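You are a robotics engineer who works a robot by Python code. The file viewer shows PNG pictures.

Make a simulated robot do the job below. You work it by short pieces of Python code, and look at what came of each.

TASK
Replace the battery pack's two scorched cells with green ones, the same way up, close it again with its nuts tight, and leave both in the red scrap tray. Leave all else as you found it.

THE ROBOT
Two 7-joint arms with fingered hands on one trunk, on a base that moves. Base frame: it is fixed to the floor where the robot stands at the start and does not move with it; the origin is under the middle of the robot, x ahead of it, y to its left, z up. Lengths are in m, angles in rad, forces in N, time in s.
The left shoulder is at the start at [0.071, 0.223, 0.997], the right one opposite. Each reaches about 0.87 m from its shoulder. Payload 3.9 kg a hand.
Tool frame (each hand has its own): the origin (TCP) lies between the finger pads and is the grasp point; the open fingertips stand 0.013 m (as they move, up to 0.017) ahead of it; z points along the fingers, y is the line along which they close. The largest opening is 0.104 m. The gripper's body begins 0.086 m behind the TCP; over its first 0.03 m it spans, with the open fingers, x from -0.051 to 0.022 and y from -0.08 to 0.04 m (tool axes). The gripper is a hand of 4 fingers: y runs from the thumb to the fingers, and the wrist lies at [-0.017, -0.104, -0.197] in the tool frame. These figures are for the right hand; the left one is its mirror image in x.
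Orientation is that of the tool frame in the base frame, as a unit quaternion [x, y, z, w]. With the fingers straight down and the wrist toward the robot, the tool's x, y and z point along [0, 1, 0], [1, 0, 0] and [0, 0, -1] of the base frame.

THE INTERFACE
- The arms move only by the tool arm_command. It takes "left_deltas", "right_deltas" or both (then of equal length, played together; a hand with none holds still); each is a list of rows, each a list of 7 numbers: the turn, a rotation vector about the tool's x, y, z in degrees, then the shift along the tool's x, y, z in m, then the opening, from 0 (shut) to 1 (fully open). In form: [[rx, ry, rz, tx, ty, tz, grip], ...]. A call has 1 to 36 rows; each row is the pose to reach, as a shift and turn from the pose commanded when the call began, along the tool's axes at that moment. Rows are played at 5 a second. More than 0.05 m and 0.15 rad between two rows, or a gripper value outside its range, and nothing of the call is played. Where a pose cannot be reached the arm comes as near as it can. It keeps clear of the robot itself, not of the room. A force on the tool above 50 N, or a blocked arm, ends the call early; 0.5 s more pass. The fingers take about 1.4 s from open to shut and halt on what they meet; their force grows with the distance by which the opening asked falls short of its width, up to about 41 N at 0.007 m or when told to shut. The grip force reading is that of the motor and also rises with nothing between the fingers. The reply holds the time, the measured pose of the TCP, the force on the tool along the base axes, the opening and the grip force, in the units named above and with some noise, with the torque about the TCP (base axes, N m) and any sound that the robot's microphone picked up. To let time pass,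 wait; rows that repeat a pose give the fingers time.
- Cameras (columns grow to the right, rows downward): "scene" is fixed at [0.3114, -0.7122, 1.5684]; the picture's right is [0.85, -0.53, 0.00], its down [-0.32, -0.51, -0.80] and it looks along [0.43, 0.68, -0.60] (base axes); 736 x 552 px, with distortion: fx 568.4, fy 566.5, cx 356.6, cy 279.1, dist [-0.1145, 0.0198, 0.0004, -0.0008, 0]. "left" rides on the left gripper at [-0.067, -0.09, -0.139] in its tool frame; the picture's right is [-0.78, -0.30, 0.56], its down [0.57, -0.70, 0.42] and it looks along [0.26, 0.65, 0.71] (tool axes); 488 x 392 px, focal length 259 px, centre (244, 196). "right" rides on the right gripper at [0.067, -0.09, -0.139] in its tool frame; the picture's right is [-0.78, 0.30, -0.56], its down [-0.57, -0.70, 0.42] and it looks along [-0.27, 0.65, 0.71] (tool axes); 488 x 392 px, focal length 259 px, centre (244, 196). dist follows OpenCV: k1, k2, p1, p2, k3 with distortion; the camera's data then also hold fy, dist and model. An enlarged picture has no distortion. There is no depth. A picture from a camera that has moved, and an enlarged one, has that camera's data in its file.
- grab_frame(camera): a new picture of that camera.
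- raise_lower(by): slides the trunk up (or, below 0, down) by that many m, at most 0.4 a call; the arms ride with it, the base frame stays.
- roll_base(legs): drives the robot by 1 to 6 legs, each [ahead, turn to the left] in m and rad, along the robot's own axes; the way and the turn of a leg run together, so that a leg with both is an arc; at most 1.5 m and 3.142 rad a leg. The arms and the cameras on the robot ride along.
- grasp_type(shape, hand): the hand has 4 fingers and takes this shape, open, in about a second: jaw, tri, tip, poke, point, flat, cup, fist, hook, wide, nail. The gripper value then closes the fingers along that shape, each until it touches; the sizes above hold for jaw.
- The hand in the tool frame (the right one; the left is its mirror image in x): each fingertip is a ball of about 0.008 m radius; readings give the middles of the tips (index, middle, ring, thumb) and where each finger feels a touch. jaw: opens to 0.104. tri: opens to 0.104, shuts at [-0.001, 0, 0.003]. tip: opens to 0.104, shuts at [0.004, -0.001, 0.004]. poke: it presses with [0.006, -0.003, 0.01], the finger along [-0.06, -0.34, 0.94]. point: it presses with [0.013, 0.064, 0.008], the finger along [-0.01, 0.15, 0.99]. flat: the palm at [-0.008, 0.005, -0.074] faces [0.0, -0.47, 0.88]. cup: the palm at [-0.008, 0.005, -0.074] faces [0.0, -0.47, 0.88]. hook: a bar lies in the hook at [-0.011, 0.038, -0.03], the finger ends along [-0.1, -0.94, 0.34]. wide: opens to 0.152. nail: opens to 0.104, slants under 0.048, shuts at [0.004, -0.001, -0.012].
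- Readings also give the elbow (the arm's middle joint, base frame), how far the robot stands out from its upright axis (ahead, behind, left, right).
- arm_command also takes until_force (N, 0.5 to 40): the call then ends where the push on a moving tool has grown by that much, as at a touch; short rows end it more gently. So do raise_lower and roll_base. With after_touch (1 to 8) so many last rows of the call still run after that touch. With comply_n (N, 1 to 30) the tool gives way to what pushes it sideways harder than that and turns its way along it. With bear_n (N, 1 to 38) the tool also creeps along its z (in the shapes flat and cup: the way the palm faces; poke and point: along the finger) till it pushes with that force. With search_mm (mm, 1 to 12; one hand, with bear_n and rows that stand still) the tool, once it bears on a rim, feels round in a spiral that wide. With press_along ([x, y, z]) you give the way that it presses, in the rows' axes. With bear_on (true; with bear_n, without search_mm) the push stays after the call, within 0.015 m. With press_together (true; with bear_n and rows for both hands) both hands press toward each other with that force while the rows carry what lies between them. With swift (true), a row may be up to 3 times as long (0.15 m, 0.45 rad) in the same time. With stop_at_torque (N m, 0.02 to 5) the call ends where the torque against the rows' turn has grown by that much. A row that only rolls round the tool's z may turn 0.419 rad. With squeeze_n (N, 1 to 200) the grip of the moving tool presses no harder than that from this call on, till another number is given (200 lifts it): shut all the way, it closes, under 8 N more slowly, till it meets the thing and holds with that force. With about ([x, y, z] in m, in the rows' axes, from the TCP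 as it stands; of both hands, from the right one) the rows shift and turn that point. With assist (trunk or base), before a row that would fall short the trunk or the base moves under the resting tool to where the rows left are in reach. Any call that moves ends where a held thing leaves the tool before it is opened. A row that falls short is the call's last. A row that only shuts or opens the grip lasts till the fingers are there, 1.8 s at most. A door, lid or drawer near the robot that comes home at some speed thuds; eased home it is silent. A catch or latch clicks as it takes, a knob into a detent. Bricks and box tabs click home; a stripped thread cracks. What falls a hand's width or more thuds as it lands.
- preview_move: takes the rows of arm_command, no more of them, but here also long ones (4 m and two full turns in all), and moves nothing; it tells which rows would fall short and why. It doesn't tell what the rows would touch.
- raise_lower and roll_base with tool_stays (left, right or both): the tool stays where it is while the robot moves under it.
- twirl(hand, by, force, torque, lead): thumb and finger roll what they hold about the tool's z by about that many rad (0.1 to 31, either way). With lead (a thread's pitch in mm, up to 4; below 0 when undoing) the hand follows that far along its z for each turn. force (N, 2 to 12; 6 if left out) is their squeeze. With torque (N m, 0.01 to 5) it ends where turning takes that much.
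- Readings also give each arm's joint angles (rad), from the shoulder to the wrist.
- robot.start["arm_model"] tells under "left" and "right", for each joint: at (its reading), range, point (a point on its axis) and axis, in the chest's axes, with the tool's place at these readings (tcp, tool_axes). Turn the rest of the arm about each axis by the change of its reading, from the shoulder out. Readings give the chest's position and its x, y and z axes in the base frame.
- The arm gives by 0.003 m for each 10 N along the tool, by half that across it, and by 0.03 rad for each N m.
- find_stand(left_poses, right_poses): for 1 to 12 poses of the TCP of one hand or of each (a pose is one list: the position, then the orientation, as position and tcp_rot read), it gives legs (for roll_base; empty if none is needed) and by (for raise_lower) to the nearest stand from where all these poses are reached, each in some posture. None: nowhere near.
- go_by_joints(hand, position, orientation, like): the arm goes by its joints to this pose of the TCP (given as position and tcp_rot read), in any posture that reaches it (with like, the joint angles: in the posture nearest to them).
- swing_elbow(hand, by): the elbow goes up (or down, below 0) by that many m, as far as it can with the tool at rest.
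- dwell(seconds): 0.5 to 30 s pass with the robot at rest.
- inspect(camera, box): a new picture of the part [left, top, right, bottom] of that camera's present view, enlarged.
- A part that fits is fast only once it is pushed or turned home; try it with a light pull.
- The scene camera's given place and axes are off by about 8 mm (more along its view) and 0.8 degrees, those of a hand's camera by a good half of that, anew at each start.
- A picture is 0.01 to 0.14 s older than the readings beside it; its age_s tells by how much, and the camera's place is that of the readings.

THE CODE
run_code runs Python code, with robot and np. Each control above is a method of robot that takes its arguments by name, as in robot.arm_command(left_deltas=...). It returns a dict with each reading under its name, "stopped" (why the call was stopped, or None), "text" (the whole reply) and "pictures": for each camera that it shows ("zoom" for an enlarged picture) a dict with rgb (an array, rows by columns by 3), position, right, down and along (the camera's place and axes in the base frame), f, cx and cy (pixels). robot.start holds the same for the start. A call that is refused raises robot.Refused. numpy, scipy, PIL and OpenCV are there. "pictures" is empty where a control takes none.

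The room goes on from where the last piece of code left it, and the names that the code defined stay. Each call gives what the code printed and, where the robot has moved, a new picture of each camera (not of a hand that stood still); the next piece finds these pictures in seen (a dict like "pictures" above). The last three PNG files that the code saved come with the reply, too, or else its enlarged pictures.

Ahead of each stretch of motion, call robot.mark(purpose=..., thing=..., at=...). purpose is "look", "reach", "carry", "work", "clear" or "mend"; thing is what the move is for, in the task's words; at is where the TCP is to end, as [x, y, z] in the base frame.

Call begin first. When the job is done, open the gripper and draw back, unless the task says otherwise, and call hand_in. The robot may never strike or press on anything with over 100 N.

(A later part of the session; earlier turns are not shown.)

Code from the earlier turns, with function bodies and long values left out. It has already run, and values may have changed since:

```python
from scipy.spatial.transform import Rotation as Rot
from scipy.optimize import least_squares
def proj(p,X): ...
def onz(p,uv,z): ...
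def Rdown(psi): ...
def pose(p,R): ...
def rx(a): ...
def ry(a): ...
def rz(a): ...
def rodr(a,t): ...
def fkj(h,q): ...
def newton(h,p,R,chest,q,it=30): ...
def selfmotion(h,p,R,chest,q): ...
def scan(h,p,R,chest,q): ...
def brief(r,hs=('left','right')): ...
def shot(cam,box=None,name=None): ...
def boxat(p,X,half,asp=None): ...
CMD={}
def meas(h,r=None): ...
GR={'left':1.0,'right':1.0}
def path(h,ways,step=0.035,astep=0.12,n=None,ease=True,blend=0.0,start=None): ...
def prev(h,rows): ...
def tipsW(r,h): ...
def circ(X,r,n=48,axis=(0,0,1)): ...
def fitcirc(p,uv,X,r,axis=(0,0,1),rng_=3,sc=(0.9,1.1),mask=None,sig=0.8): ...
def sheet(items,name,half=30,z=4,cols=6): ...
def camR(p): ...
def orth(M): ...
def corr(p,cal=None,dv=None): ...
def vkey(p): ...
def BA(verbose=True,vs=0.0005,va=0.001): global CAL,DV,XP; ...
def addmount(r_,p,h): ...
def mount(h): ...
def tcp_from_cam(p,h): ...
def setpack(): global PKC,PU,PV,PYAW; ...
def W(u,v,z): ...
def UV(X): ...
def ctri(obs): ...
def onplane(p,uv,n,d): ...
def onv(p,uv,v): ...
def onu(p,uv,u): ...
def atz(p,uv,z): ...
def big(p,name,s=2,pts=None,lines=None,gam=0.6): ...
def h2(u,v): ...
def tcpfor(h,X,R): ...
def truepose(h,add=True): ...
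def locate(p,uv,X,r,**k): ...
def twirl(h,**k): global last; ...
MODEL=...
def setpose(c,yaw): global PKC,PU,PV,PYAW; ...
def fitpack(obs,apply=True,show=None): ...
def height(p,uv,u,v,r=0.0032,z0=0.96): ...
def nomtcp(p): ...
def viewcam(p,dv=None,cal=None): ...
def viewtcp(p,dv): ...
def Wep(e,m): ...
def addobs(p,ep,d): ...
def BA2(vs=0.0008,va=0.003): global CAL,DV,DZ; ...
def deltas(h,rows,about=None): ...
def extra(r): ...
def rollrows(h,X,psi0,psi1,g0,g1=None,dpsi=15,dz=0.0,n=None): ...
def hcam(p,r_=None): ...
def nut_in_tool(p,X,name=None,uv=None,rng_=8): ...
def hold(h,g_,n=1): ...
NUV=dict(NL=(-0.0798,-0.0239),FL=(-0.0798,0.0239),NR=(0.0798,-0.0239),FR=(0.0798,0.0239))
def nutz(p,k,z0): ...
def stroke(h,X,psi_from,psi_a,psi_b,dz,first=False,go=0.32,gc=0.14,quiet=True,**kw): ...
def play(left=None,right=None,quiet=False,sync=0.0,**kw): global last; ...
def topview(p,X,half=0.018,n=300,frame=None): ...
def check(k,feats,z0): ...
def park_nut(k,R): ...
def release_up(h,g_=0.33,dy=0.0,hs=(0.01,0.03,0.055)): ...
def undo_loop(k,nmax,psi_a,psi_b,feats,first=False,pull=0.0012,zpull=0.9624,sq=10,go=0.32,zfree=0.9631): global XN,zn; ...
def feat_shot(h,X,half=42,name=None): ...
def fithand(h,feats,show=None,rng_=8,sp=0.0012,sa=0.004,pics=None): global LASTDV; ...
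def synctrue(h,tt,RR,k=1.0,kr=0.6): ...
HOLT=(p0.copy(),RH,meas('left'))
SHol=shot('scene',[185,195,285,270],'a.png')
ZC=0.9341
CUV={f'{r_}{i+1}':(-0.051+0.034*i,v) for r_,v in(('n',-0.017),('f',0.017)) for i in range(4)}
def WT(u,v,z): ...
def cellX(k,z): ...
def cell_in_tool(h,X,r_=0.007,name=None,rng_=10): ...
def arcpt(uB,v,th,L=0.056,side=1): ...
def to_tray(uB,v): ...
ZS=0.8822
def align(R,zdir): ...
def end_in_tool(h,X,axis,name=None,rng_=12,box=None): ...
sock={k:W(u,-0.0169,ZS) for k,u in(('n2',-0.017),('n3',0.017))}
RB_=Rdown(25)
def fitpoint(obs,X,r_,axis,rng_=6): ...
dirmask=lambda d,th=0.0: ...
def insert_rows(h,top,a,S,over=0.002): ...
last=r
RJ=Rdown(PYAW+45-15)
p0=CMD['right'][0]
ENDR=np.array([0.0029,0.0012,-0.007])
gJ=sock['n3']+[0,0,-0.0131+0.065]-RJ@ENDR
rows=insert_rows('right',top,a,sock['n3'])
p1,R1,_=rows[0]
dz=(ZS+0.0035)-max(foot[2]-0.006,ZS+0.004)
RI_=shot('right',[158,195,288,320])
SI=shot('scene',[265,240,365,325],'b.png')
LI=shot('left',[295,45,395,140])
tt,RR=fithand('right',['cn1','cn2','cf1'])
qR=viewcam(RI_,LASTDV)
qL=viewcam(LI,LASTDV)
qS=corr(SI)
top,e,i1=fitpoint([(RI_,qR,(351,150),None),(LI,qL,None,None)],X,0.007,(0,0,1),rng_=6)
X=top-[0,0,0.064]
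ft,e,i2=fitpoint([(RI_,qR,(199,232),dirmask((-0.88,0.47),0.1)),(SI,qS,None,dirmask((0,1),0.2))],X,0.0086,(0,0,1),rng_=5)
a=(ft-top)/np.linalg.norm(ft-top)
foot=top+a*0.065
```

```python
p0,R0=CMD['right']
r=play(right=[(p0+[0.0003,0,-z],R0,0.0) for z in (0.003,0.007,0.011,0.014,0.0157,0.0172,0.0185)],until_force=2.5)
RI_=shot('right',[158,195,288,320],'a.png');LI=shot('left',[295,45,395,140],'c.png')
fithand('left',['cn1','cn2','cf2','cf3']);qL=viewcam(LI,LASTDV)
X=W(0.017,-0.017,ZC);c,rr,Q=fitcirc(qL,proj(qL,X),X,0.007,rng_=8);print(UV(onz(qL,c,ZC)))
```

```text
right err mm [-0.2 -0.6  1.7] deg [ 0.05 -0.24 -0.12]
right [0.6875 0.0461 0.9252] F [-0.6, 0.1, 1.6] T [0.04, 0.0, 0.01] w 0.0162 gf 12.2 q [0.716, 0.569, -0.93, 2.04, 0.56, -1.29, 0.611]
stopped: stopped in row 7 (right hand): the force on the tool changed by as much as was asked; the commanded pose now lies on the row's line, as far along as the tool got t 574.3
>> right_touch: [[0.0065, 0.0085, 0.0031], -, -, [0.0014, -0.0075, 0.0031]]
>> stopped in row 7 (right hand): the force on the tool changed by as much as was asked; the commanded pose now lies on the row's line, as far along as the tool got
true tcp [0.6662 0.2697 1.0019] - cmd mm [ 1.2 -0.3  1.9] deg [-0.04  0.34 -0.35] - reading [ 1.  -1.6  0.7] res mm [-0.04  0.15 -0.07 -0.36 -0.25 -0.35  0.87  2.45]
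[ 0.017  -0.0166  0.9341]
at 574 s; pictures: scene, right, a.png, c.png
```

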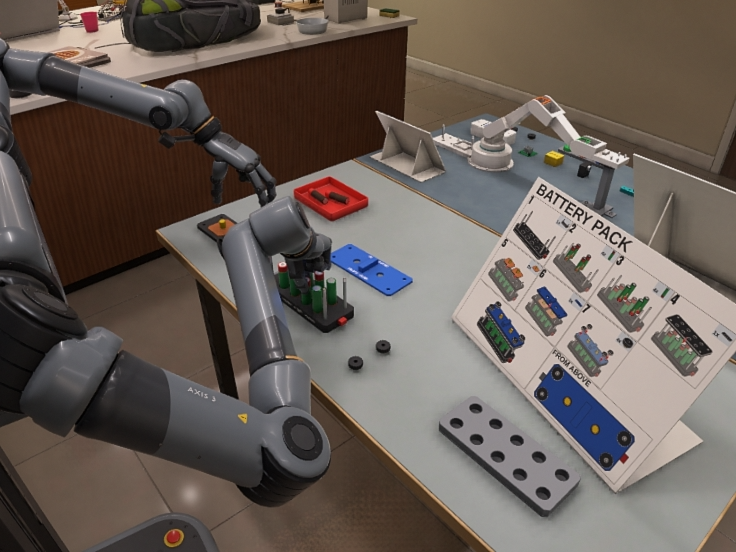

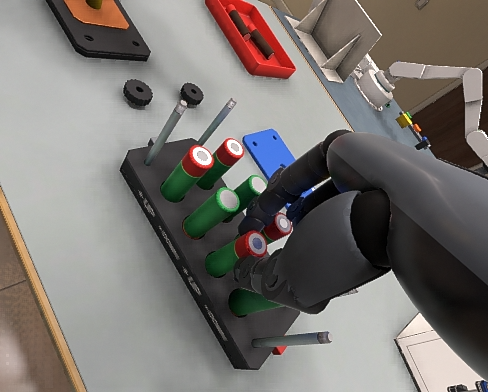

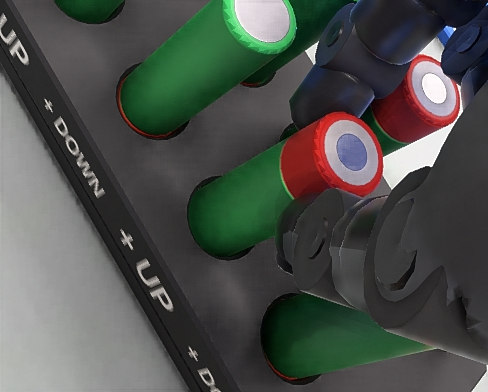

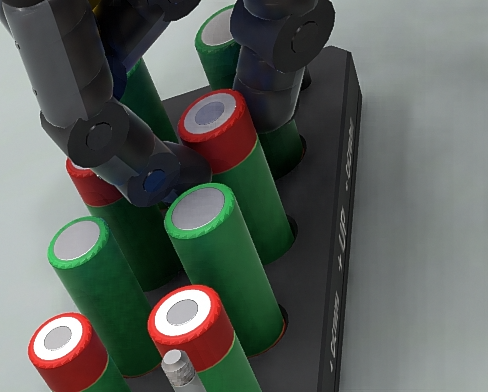

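```python
p0,R0=CMD['right']
robot.mark(purpose='clear',thing='green cell',at=[0.73,-0.39,1.0])
r=play(right=[(p0,R0,0.27),(p0+[0,0,0.008],R0,0.27),(p0+[0,0,0.024],R0,0.27),(p0+[0,-0.002,0.05],R0,0.3)],quiet=True)
# holder pose on the table from the earlier scene picture
def fitplate(obs,z,c0,yaw0,holes,show=None,rng_=3,free=False):
    O=[];items=[]
    for p,q,d in obs:
        for k,uv in d.items():
            m=holes[k];X=Wep(np.r_[c0[:2],yaw0],(m[0],m[1],z+m[2]))
            c,rr,Q=fitcirc(q,proj(q,X) if uv is None else uv,X,m[3],rng_=rng_,sc=(0.97,1.03));O.append((q,m,c));items.append((p,c,Q))
    if show:sheet(items,show,half=35,z=3,cols=6)
    def T(x):
        R=rz(x[2])@np.array([[0,1,0],[-1,0,0],[0,0,1.]])
        if free:R=Rot.from_rotvec(np.radians([x[4],x[5],0])).as_matrix()@R
        return np.array([x[0],x[1],x[3] if free else z]),R
    def f(x):
        t,R=T(x);o=[]
        for q,m,c in O:
            X=t+R@np.array(m[:3]);o.append((proj(q,X)-c)*np.linalg.norm(X-q['position'])/q['f']*1000)
        return np.concatenate(o)
    x0=np.r_[c0[:2],yaw0,z,0,0] if free else np.r_[c0[:2],yaw0]
    s=least_squares(f,x0,x_scale=[1e-3,1e-3,1,1e-3,1,1][:len(x0)],loss='soft_l1',f_scale=0.3);print('plate',s.x,'res',s.fun.round(1));return s.x,T(s.x)
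HH={k:(*NUV[k],0,0.0036) for k in NUV}
xh,_=fitplate([(SHol,corr(SHol),dict(NL=(141,216),FL=(269,164),NR=(423,418),FR=(553,358)))],0.8703,[0.666,0.372],10.5,HH,show='a.png')
th,Rh=_
for k,uv in dict(pL=(276,192),pR=(398,275)).items():
    q=corr(SHol);X=np.r_[th[:2],0.8703+0.0173];c,rr,Q=fitcirc(q,uv,X,0.0068);print(k,Rh.T@(onz(q,c,X[2])-th))
RH2=Rdown(xh[2]);gH=np.r_[xh[:2],0.8735]-RH2@np.array([0,-0.001,0]);print(gH,HOLT[0])
rowsR=path('right',[([0.69,0.02,1.0],None,0.35),([0.73,-0.39,1.0],Rdown(25),0.6)],step=0.035,blend=0.8)
rowsL=path('left',[(gH+[0,-0.01,0.085],RH2,0.88),(gH+[0,0,0.035],RH2,0.88)],n=len(rowsR),blend=1.0)
robot.mark(purpose='reach',thing='cell holder',at=gH.tolist())
r=play(left=rowsL,right=rowsR)
SG=shot('scene',[255,235,365,335],'c.png');SHol2=shot('scene',[185,195,285,270],'b.png')
```

```text
plate [ 0.6658  0.3713 10.4798] res [ 0.1 -0.1 -0.1  0.   0.  -0.  -0.   0.1]
pL [-0.0368  0.0019  0.0173]
pR [0.0311 0.0022 0.0173]
[0.6667 0.3715 0.8735] [0.6651 0.372  0.872 ]
left err mm [0.7 0.7 0.5] deg [-0.5   0.12 -0.34]
right err mm [1.3 0.  0.9] deg [ 0.13 -0.22  0.16]
left [0.6674 0.3722 0.909 ] F [0.0, -0.5, 0.3] T [0.0, 0.02, -0.02] w 0.0914 gf 0.1 q [1.311, 1.861, -1.901, 2.269, 0.586, -0.641, 1.457]
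right [ 0.7313 -0.39    1.0009] F [-0.7, -0.4, 0.7] T [-0.01, 0.0, 0.01] w 0.0608 gf 0.0 q [0.195, 1.173, 0.045, 1.913, 1.309, -1.265, -0.059]
stopped: None t 579.6
at 580 s; pictures: scene, right, left, a.png, c.png, b.png
```

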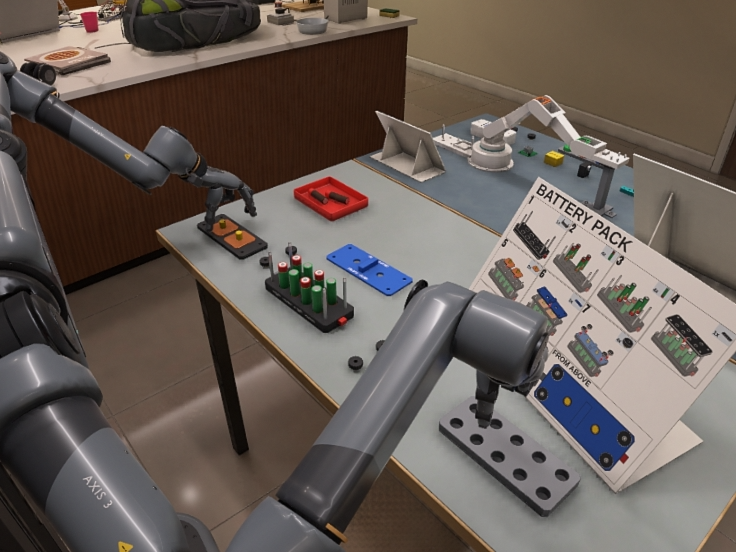

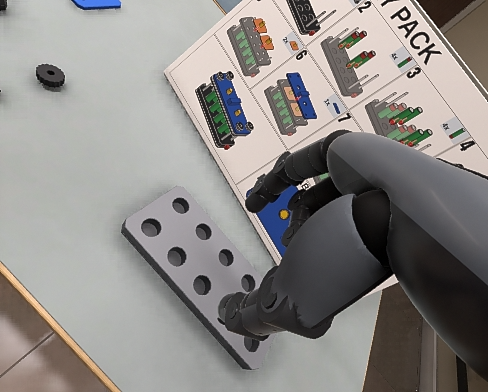

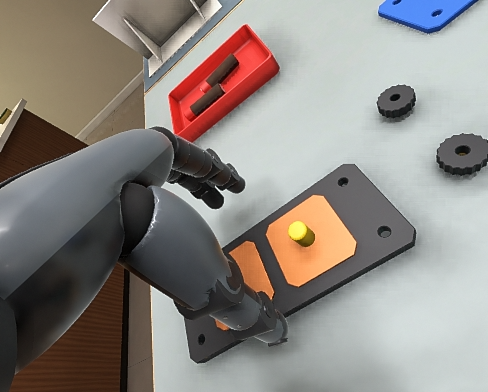

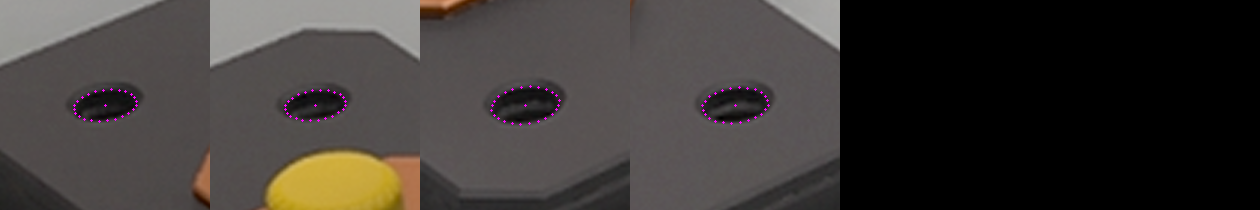

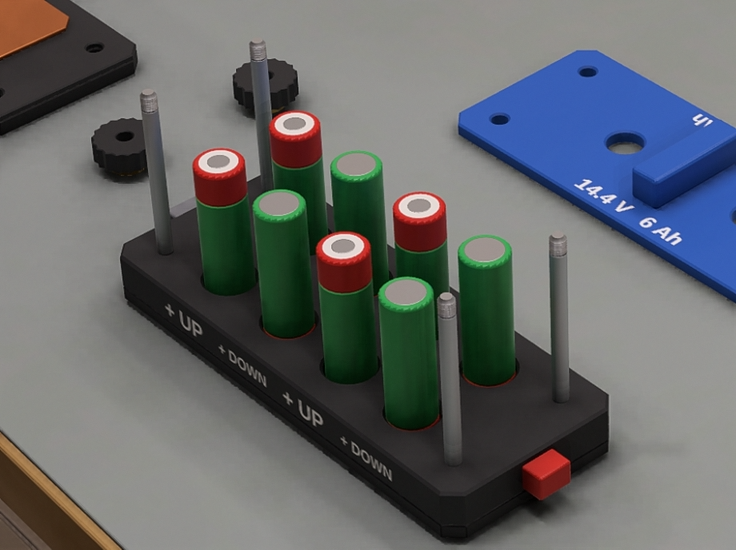

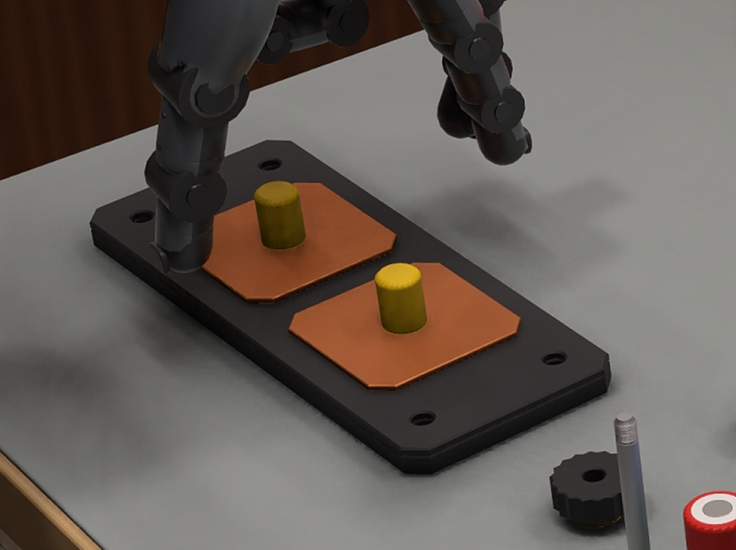

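```python
full=hcam(shot('left'));qS=corr(SHol2);res={}
for k,uvS,uvL,r_ in [('NR',(423,418),(384,231),0.0036),('FR',(553,358),(343,181),0.0036),('NL',(141,216),(201,339),0.0036),('pR',(398,275),(297,231),0.0068)]:
    X=onz(full,uvL,0.8703 if k[0]!='p' else 0.8885);p=shot('left',boxat(full,X,45));q=hcam(p)
    P,e,it=fitpoint([(p,q,None,None),(SHol2,qS,uvS,None)],X,r_,(0,0,1),rng_=7);res[k]=P;print(k,P,e)
U_=(res['NR']-res['NL']);U_/=np.linalg.norm(U_);V_=res['FR']-res['NR'];V_/=np.linalg.norm(V_);cen=(res['NL']+res['FR'])/2
print(cen,'post R in holder',(res['pR']-cen)@U_,(res['pR']-cen)@V_,res['pR'][2]-cen[2])
q=corr(SG)
for k in CUV:
    X=W(*CUV[k],ZC);c,rr,Q=fitcirc(q,proj(q,X),X,0.007,rng_=4,sc=(0.97,1.03));u=UV(onz(q,c,ZC));MODEL['c'+k]=(u[0],u[1],ZC,0.007);print(k,((u[:2]-CUV[k])*1000).round(1),end=' ')
```

```text
NR [0.6565 0.2894 0.8696] [0.5 0.5]
FR [0.7039 0.2984 0.8693] [0.48 0.48]
NL [0.6271 0.4463 0.8699] [0.65 0.65]
pR [0.6724 0.3393 0.8885] [0.62 0.62]
[0.6655 0.3723 0.8696] post R in holder 0.03370254748157197 0.00044038550043974526 0.018877488423237998
n1 [0.3 0.1] n2 [0.3 1. ] n3 [0.1 0.7] n4 [-1.2 -0.2] f1 [ 0.1 -0.2] f2 [ 0.5 -0.1] f3 [ 0. -0.] f4 [ 0.2 -0.1]
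at 580 s; pictures: 586_zoom.png, 587_zoom.png, 588_zoom.png
```

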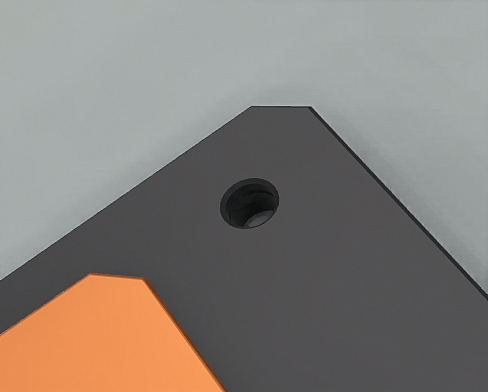

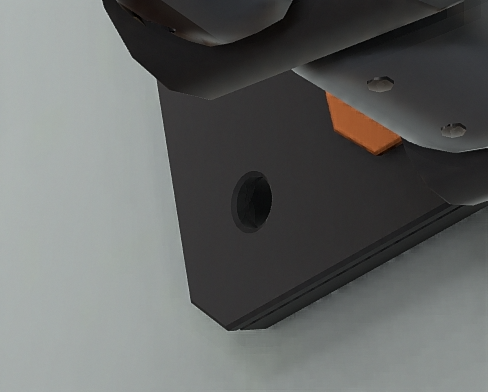

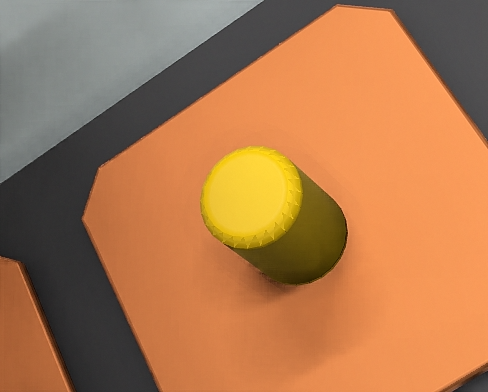

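```python
RH2=Rdown(10.5);gH=np.array([0.6656,0.3722,0.8715])-RH2@np.array([0,-0.001,0])
p,R=CMD['left'];CMD['left']=(p+[0.0003,0.0003,0.0003],Rot.from_rotvec(np.radians([-0.3,0.05,-0.1])).as_matrix()@R)
r=play(left=path('left',[(gH+[0,0,0.006],RH2,0.86)],n=3))
r=play(left=[(gH+[0,0,z],RH2,0.86) for z in (0.004,0.002,0.0005,-0.001,-0.0025)],until_force=2.5)
r=play(left=hold('left',0.6),squeeze_n=20);print(r['left_fingertips'])
SP=shot('scene',[185,195,285,270],'b.png')
```

```text
left err mm [ 0.5 -0.7  0.6] deg [-0.26  0.22  0.05]
left [0.6671 0.3717 0.8781] F [-0.2, 0.7, -0.7] T [-0.03, -0.02, 0.0] w 0.0889 gf 0.0 q [1.239, 1.798, -1.913, 2.213, 0.452, -0.613, 1.581]
stopped: None t 580.5
left err mm [0.2 1.5 4.2] deg [-0.25  0.06  0.05]
left [0.6668 0.3739 0.8732] F [0.4, -0.3, 0.9] T [0.03, -0.05, -0.01] w 0.0891 gf 0.1 q [1.222, 1.787, -1.913, 2.199, 0.422, -0.602, 1.604]
stopped: stopped in row 5 (left hand): the force on the tool changed by as much as was asked; the commanded pose now lies on the row's line, as far along as the tool got t 582.2
>> left_touch: [-, [0.0131, 0.0539, 0.0131], -, -]
>> stopped in row 5 (left hand): the force on the tool changed by as much as was asked; the commanded pose now lies on the row's line, as far along as the tool got
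left err mm [0.6 1.4 0.1] deg [-0.25  0.06  0.05]
left [0.6672 0.3738 0.8733] F [0.1, 0.0, 0.9] T [0.04, 0.01, 0.02] w 0.0735 gf 20.1 q [1.222, 1.787, -1.913, 2.199, 0.426, -0.602, 1.604]
stopped: None t 583.5
>> left_mean force: [-0.26, 0.15, 1.06]
>> left_touch: [[-0.0105, 0.0392, 0.0045], [0.0112, 0.0391, 0.0055], -, [-0.0003, -0.0372, 0.0044]]
>> right_mean force: [0.02, -0.09, -0.25]
[[-0.0107, 0.0428, 0.0047], [0.0113, 0.0428, 0.0044], [0.029, -0.0066, -0.0607], [0.0002, -0.042, 0.0041]]
at 583 s; pictures: scene, left, b.png
```

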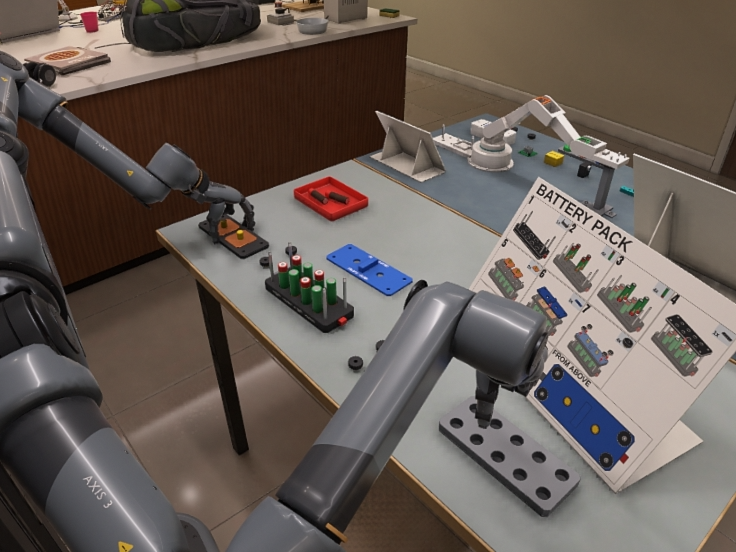

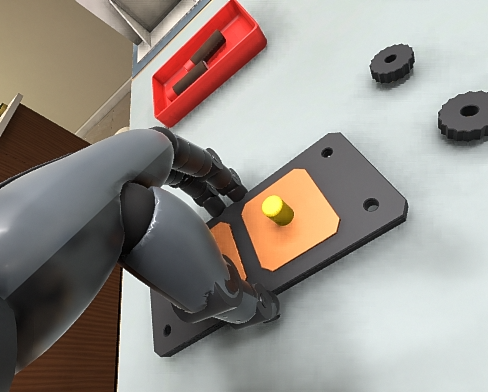

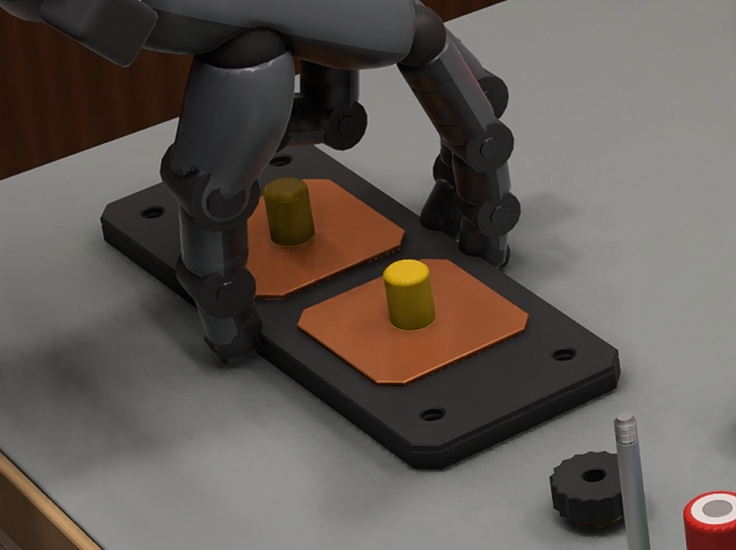

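```python
gP=W(0,0,0.9390)
robot.mark(purpose='carry',thing='cell holder',at=gP.tolist())
p0,R0=CMD['left']
r=play(left=path('left',[(p0+[0,0,0.012],R0,None)],n=4));print(r['left_fingertips'])
SP=shot('scene',[185,190,285,265],'b.png');LP1=shot('left',[140,125,420,365],'a.png')
```

```text
left err mm [ 0.5  1.9 -1.2] deg [-0.09  0.07 -0.04]
left [0.6671 0.3743 0.884 ] F [-0.1, 0.0, -2.7] T [0.01, -0.03, 0.01] w 0.0607 gf 4.9 q [1.239, 1.812, -1.902, 2.227, 0.466, -0.621, 1.562]
stopped: None t 584.8
>> left_touch: [[-0.0103, 0.0337, 0.0053], [0.0113, 0.0342, 0.0041], -, [0.0059, -0.0408, 0.0117]]
[[-0.0096, 0.0385, 0.0041], [0.0111, 0.0393, 0.004], [0.03, -0.0037, -0.0637], [-0.0001, -0.0377, 0.0034]]
at 585 s; pictures: scene, left, b.png, a.png
```

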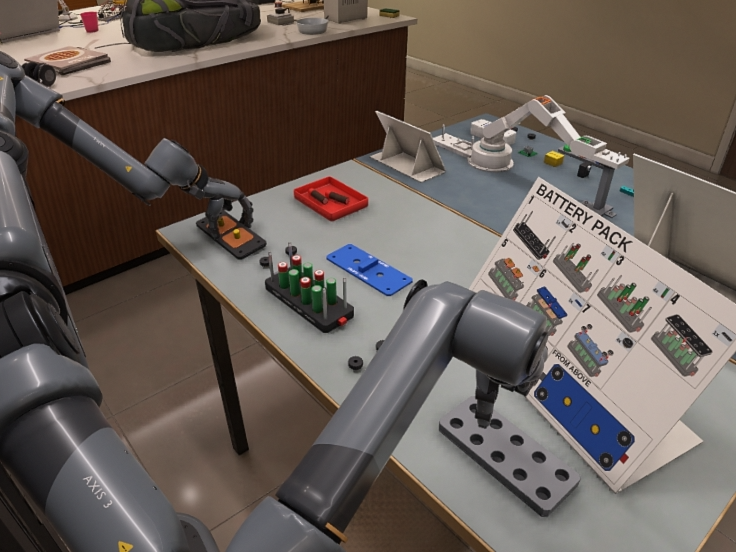

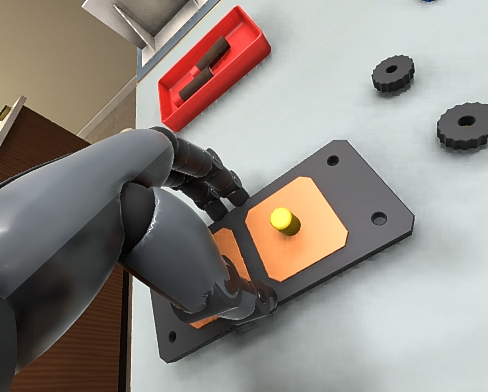

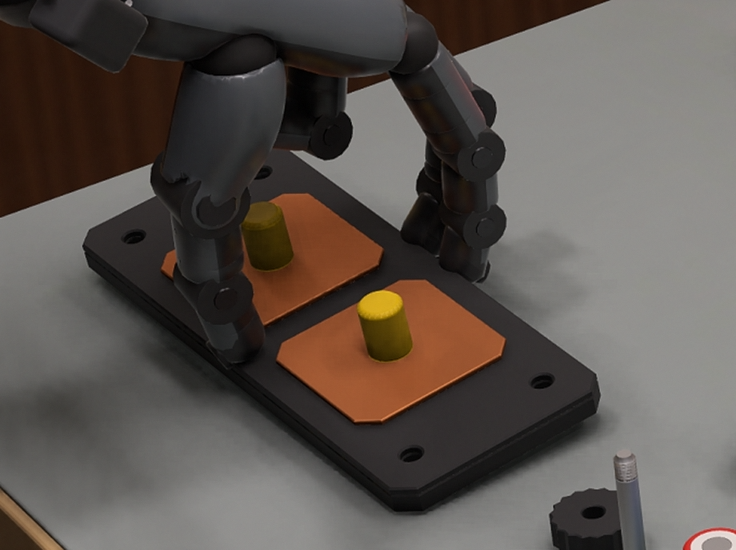

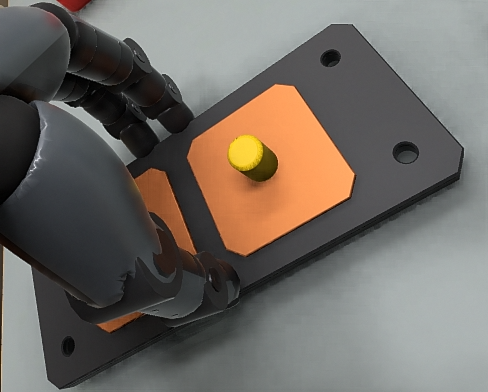

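```python
p0,R0=CMD['left'];piv=np.array([0.0,-0.040,0.0115]);Pw=p0+R0@piv
def tipped(ang):
    R=R0@rx(ang);return (Pw-R@piv,R,0.6)
print([tipped(a)[0]+tipped(a)[1]@np.array([0,0.039,0.004]) for a in (0,7)])
robot.mark(purpose='mend',thing='cell holder',at=tipped(7)[0].tolist())
r=play(left=[tipped(a) for a in (1.5,3.2,5,6.3,7.2)],until_force=4);print(r['left_fingertips'])
SP=shot('scene',[185,190,285,265],'b.png')
```

```text
[array([0.7049, 0.3795, 0.8812]), array([0.7052, 0.3795, 0.8715])]
left err mm [-0.8  0.3  4.2] deg [ 1.31 -7.08 -0.04]
left [0.6669 0.3729 0.8843] F [-0.6, 0.1, 0.3] T [-0.02, -0.02, 0.0] w 0.062 gf 0.1 q [1.241, 1.813, -1.901, 2.227, 0.468, -0.623, 1.56]
stopped: stopped in row 2 (left hand): the held thing left the tool; the commanded pose is now the measured one t 585.5
>> stopped in row 2 (left hand): the held thing left the tool; the commanded pose is now the measured one
[[-0.0096, 0.0385, 0.0041], [0.0111, 0.0393, 0.004], [0.0298, -0.0071, -0.0544], [-0.0001, -0.0404, 0.0033]]
at 586 s; pictures: scene, b.png
```

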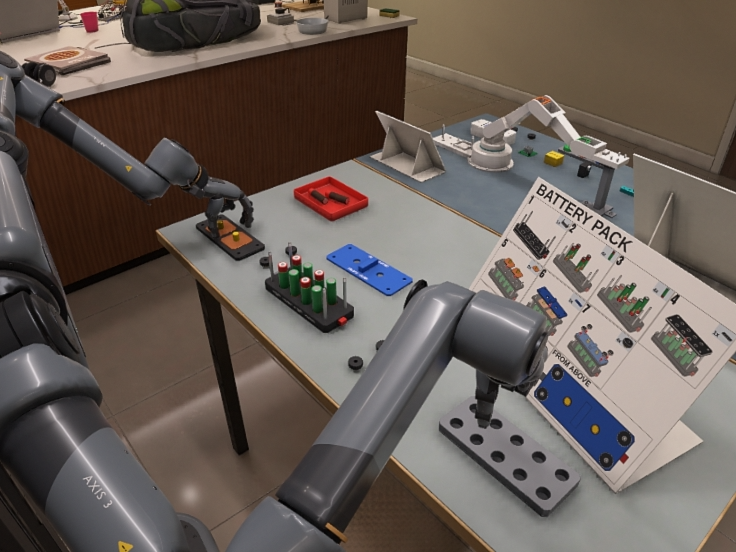

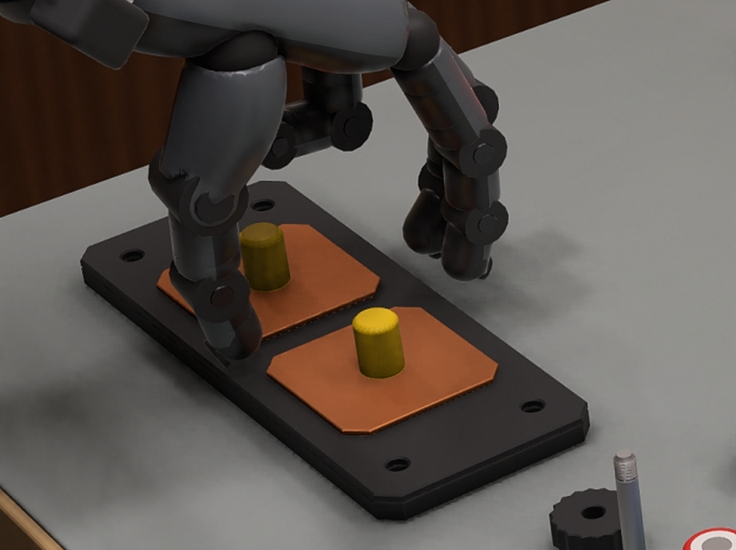

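```python
CMD['left']=(meas('left')[0],R0);GR['left']=0.6
qS=corr(SP)
xh,(th,Rh)=fitplate([(SP,qS,dict(NL=(131,256),FL=(263,205),NR=(398,465),FR=(533,406)))],0.8696,[0.657,0.372],10.5,HH,show='a.png')
for k,uv in dict(pL=(262,233),pR=(375,320)).items():
    X=np.r_[th[:2],0.8885];c,rr,Q=fitcirc(qS,uv,X,0.0068);print(k,Rh.T@(onz(qS,c,X[2])-th))
xh0,(th0,Rh0)=fitplate([(SHol,corr(SHol),dict(NL=(141,216),FL=(269,164),NR=(423,418),FR=(553,358)))],0.8696,[0.666,0.372],10.5,HH)
for k,uv in dict(pL=(276,192),pR=(398,275)).items():
    q=corr(SHol);X=np.r_[th0[:2],0.8885];c,rr,Q=fitcirc(q,uv,X,0.0068);print('before',k,Rh0.T@(onz(q,c,X[2])-th0))
E1=shot('scene',[205,215,250,249],'b.png');E2=shot('left',[225,255,345,352],'c.png')
```

```text
plate [0.6605 0.3716 8.6287] res [ 0.1  0.  -0.   0.1  0.  -0.1 -0.1  0. ]
pL [-0.0354  0.0001  0.0189]
pR [0.0327 0.0002 0.0189]
plate [ 0.6661  0.3724 10.4985] res [ 0.1 -0.  -0.1  0.1  0.  -0.1 -0.1  0. ]
before pL [-0.0344  0.0006  0.0189]
before pR [0.0334 0.0009 0.0189]
at 586 s; pictures: a.png, b.png, c.png
```

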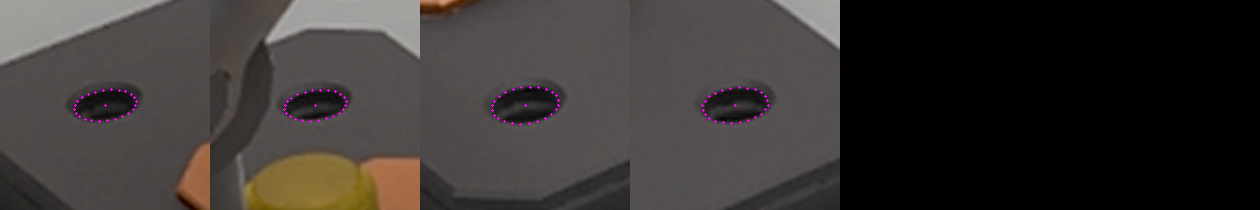

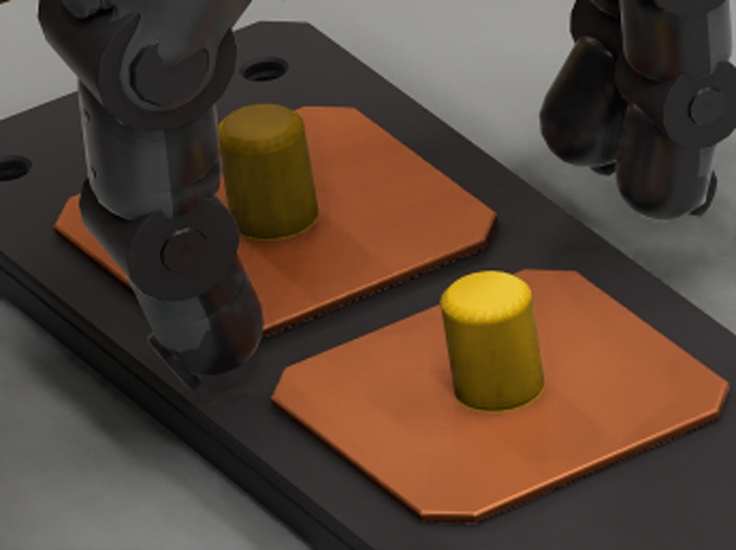

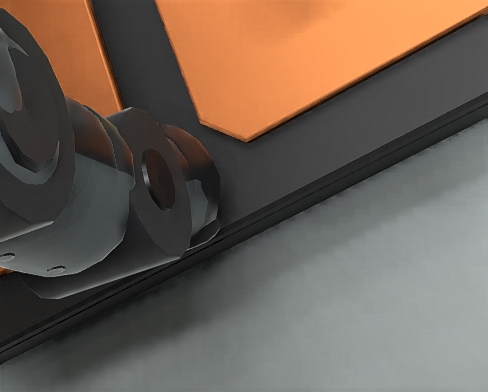

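```python
RH3=Rdown(xh[2])@rx(-2.3);gH=np.r_[xh[:2],0.8730]-Rdown(xh[2])@np.array([0,0.0002,0])
robot.mark(purpose='mend',thing='cell holder',at=gH.tolist())
p0,R0=CMD['left']
r=play(left=[(p0+[-0.001,0,0.002],R0,0.75),(gH+[0,0,0.013],RH3,0.87),(gH+[0,0,0.012],RH3,0.87),(gH+[0,0,0.005],RH3,0.87)])
HO_=[(th+Rh@np.array([*NUV[k],0]),0.0036) for k in('NR','FR','NL')]
tt,RR=fithand('left',HO_,rng_=6);print('holder centre in tool',RR.T@(th-tt),last['left_fingertips'])
```

```text
left err mm [-0.8  1.6 -0.7] deg [-0.1   0.1  -0.03]
left [0.6595 0.3731 0.8773] F [0.0, 1.4, 0.3] T [-0.02, -0.05, 0.01] w 0.0905 gf 0.0 q [1.187, 1.831, -1.904, 2.229, 0.311, -0.574, 1.651]
stopped: None t 586.6
true tcp [0.6597 0.3731 0.8777] - cmd mm [-0.6  1.5 -0.3] deg [ 0.04  0.02 -0.22] - reading [ 0.2 -0.   0.4] res mm [ 0.45  0.09 -0.47 -0.01 -0.02 -0.09]
holder centre in tool [-0.0016  0.0002  0.0081] [[-0.0122, 0.0531, 0.004], [0.0113, 0.0533, 0.0043], [0.0298, -0.0071, -0.0544], [0.0003, -0.0539, 0.0032]]
at 587 s; pictures: scene, left, 605_zoom.png, 606_zoom.png, 607_zoom.png
```

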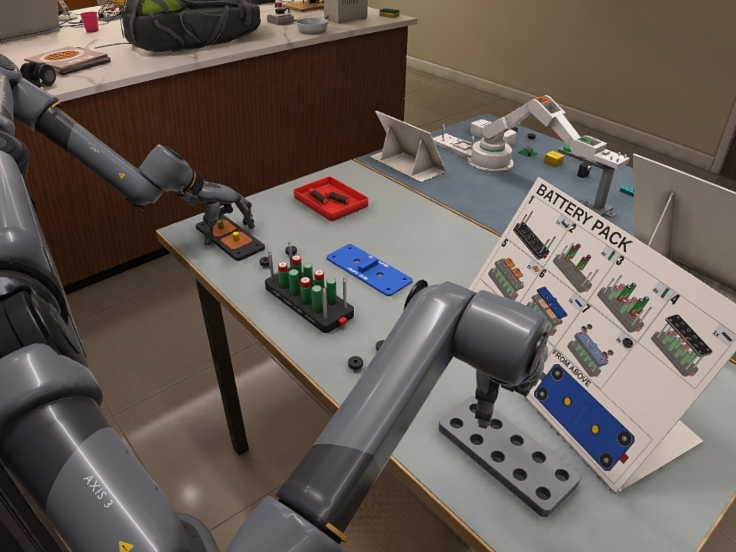

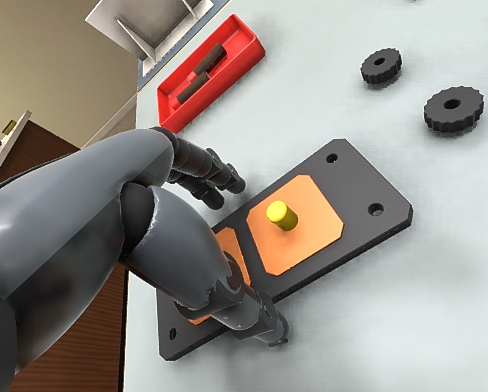

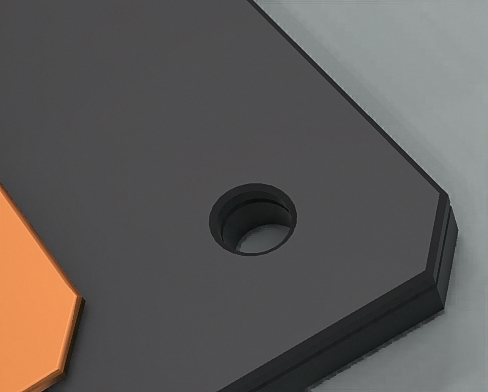

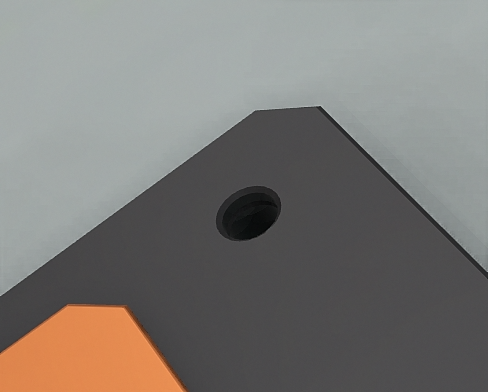

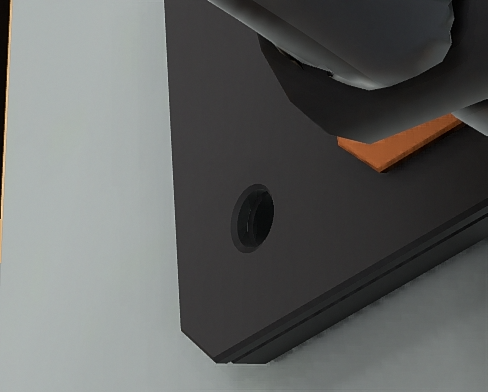

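```python
import inspect as _i
print(CMD['left'], GR, meas('left'))
a=robot.grab_frame(camera='scene'); b=robot.grab_frame(camera='left')
from PIL import Image
Image.fromarray(a['pictures']['scene']['rgb']).save('/tmp/a.png')
Image.fromarray(b['pictures']['left']['rgb']).resize((976,784)).save('/tmp/b.png')
```

```text
(array([0.6603, 0.3715, 0.878 ]), array([[-0.15  ,  0.9879,  0.0397],
       [ 0.9887,  0.1499,  0.006 ],
       [ 0.    ,  0.0401, -0.9992]])) {'left': 0.87, 'right': 0.6} (array([0.6595, 0.3731, 0.8773]), array([[-0.1495,  0.988 ,  0.038 ],
       [ 0.9888,  0.1494,  0.0043],
       [-0.0015,  0.0382, -0.9993]]))
at 587 s; pictures: a.png, b.png
```

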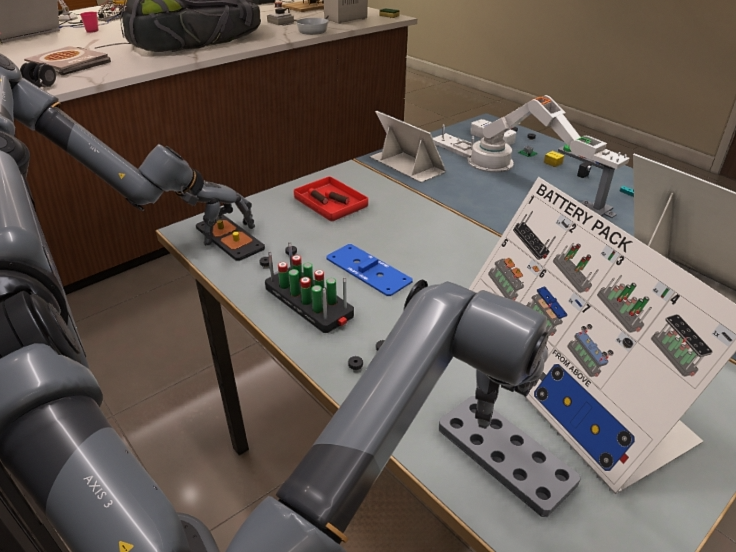

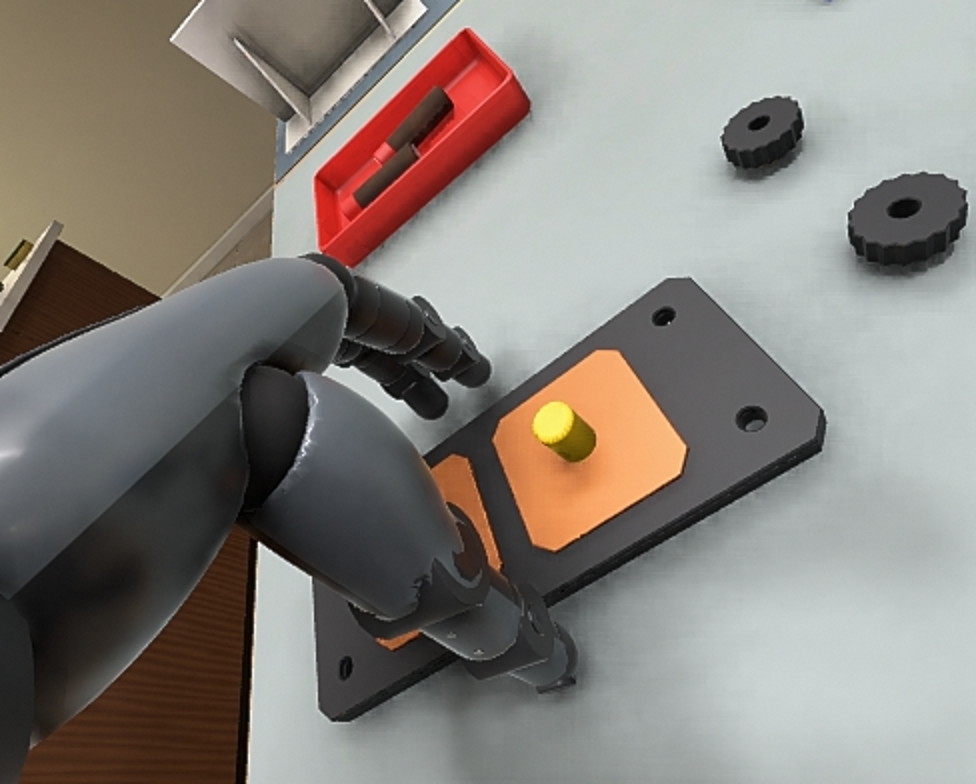

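```python
print({k:v for k,v in last.items() if k.startswith('left') or k in('time_s',)})
robot.mark(purpose='mend',thing='upper cell holder',at=[0.6603,0.3705,0.872])
p0,R0=CMD['left']
tgt=p0+np.array([0,-0.001,-0.009])
rows=[(p0+(tgt-p0)*s,R0,0.87) for s in (0.3,0.5,0.65,0.8,0.9,1.0)]
r=play(left=rows,until_force=6)
print(r['text'])
```

```text
{'time_s': 586.6, 'left_position': [0.6595, 0.3731, 0.8773], 'left_tcp_rot': [0.652, 0.758, 0.014, 0.013], 'left_ft_force': [0.0, 1.4, 0.3], 'left_wrist_torque': [-0.02, -0.05, 0.01], 'left_gripper_width': 0.0905, 'left_gripper_force': 0.0, 'left_shape': 'tri', 'left_fingertips': [[-0.0122, 0.0531, 0.004], [0.0113, 0.0533, 0.0043], [0.0298, -0.0071, -0.0544], [0.0003, -0.0539, 0.0032]], 'left_joint angles': [1.187, 1.831, -1.904, 2.229, 0.311, -0.574, 1.651], 'left_elbow': [0.2873, 0.5013, 1.2678], "left joints allow a turn about the tool's z of": [0.349, -1.92]}
left err mm [-0.5  1.   2.9] deg [-0.19  0.17  0.13]
left [0.6598 0.3715 0.8719] F [1.6, 0.5, 5.2] T [-0.06, 0.27, -0.03] w 0.0906 gf 0.1 q [1.175, 1.81, -1.904, 2.213, 0.291, -0.572, 1.672]
stopped: None t 588.1
>> left_touch: [-, -, -, [-0.001, -0.0574, 0.0096]]
time_s: 588.1
left_position: [0.6598, 0.3715, 0.8719]
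left_tcp_rot: [0.651, 0.759, 0.013, 0.013]
left_ft_force: [1.6, 0.5, 5.2]
left_wrist_torque: [-0.06, 0.27, -0.03]
left_gripper_width: 0.0906
left_gripper_force: 0.1
left_shape: tri
left_fingertips: [[-0.0122, 0.0531, 0.004], [0.0113, 0.0533, 0.0043], [0.0298, -0.0071, -0.0544], [0.0003, -0.0539, 0.0032]]
left_touch: [-, -, -, [-0.001, -0.0574, 0.0096]]
left_joint angles: [1.175, 1.81, -1.904, 2.213, 0.291, -0.572, 1.672]
left_elbow: [0.2942, 0.5025, 1.2647]
right_position: [0.7311, -0.39, 1.0006]
right_tcp_rot: [0.537, 0.844, 0.003, 0.003]
right_ft_force: [-0.1, 0.4, 0.2]
right_wrist_torque: [0.02, 0.0, 0.0]
right_gripper_width: 0.0608
right_gripper_force: 0.2
right_shape: tip
right_fingertips: [[0.0102, 0.0367, 0.0042], [-0.0111, -0.0033, -0.0455], [-0.0298, -0.0074, -0.0531], [0.0008, -0.0403, 0.003]]
right_joint angles: [0.195, 1.173, 0.044, 1.915, 1.307, -1.264, -0.059]
right_elbow: [0.3023, -0.4876, 1.0928]
left joints allow a turn about the tool's z of: [0.349, -1.92]
trunk travel left (down, up): [-0.646, 0.294]
robot x, y, heading: [0.1636, 0.003, 0.001]
stands out: [0.614, 0.235, 0.574, 0.562]
chest position: [0.1673, -0.0, 1.1932]
chest axes: [[1.0, 0.0014, 0.0002], [-0.0014, 1.0, 0.0003], [-0.0002, -0.0003, 1.0]]
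at 588 s; pictures: scene, left
```

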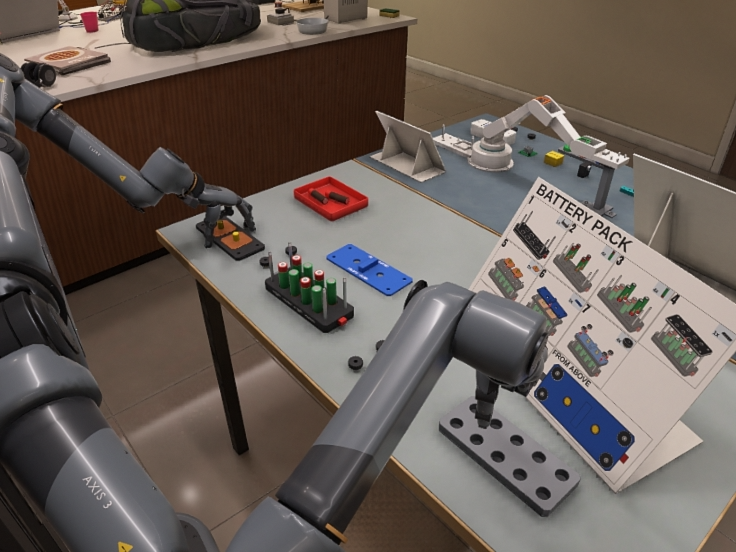

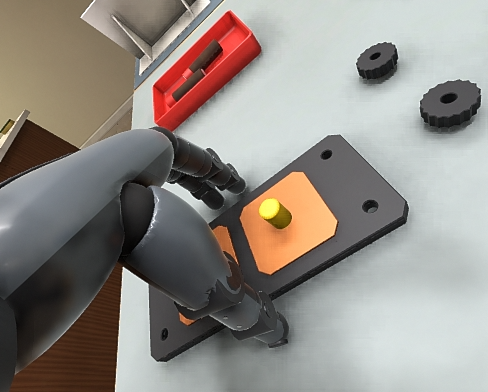

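```python
p0,R0=CMD['left']
RH4=Rdown(8.63)@rx(-1.3)
p1=np.array([0.6603,0.3705,0.8690])
r=play(left=[(p1,RH4,0.86),(p1,RH4,0.86)])
print(r['left_touch'] if 'left_touch' in r else None)
```

```text
left err mm [-0.9  0.6  2.5] deg [-0.02  0.08  0.13]
left [0.6594 0.3711 0.8715] F [-0.1, 0.7, 4.9] T [0.05, 0.01, 0.0] w 0.0888 gf 0.0 q [1.182, 1.806, -1.904, 2.213, 0.325, -0.578, 1.648]
stopped: None t 589.0
>> left_touch: [-, [0.0108, 0.0549, 0.0116], -, [-0.0011, -0.0581, 0.0096]]
[None, [0.0108, 0.0549, 0.0116], None, [-0.0011, -0.0581, 0.0096]]
at 589 s; pictures: scene
```

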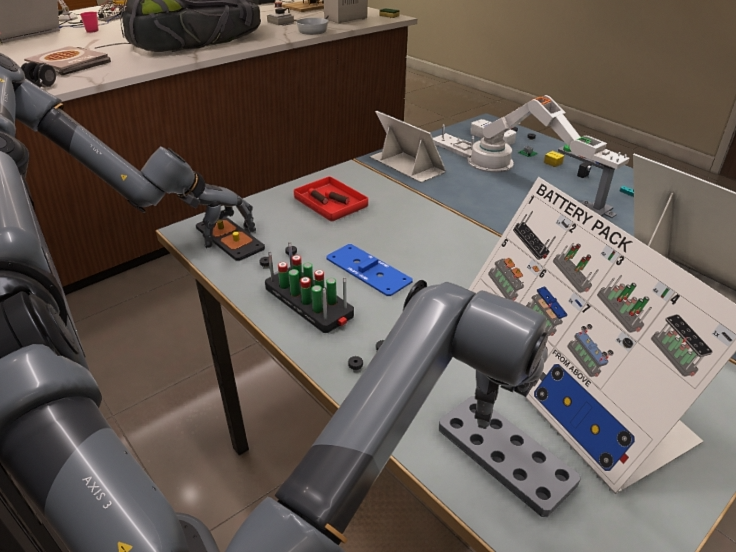

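```python
r=play(left=hold('left',0.6),squeeze_n=15)
print(r['left_touch'],r['left_fingertips'])
s=shot('left',None,'/tmp/a.png')
s=shot('scene',[180,185,290,268],'/tmp/b.png')
```

```text
left err mm [-0.6  0.1  2.3] deg [-0.2   0.23 -0.03]
left [0.6597 0.3706 0.8713] F [-1.8, 0.4, 9.9] T [-0.06, 0.41, 0.0] w 0.0721 gf 14.9 q [1.187, 1.806, -1.904, 2.217, 0.346, -0.578, 1.63]
stopped: None t 589.7
>> left_mean force: [-1.08, 0.25, 6.0]
>> left_touch: [-, [0.012, 0.0385, 0.0084], -, [-0.0027, -0.0516, 0.0106]]
>> right_mean force: [0.1, -0.03, -0.21]
[None, [0.012, 0.0385, 0.0084], None, [-0.0027, -0.0516, 0.0106]] [[-0.0107, 0.0434, 0.0036], [0.0113, 0.0428, 0.0039], [0.0298, -0.0071, -0.0544], [0.0015, -0.0482, 0.0034]]
at 590 s; pictures: scene, left, a.png, b.png
```

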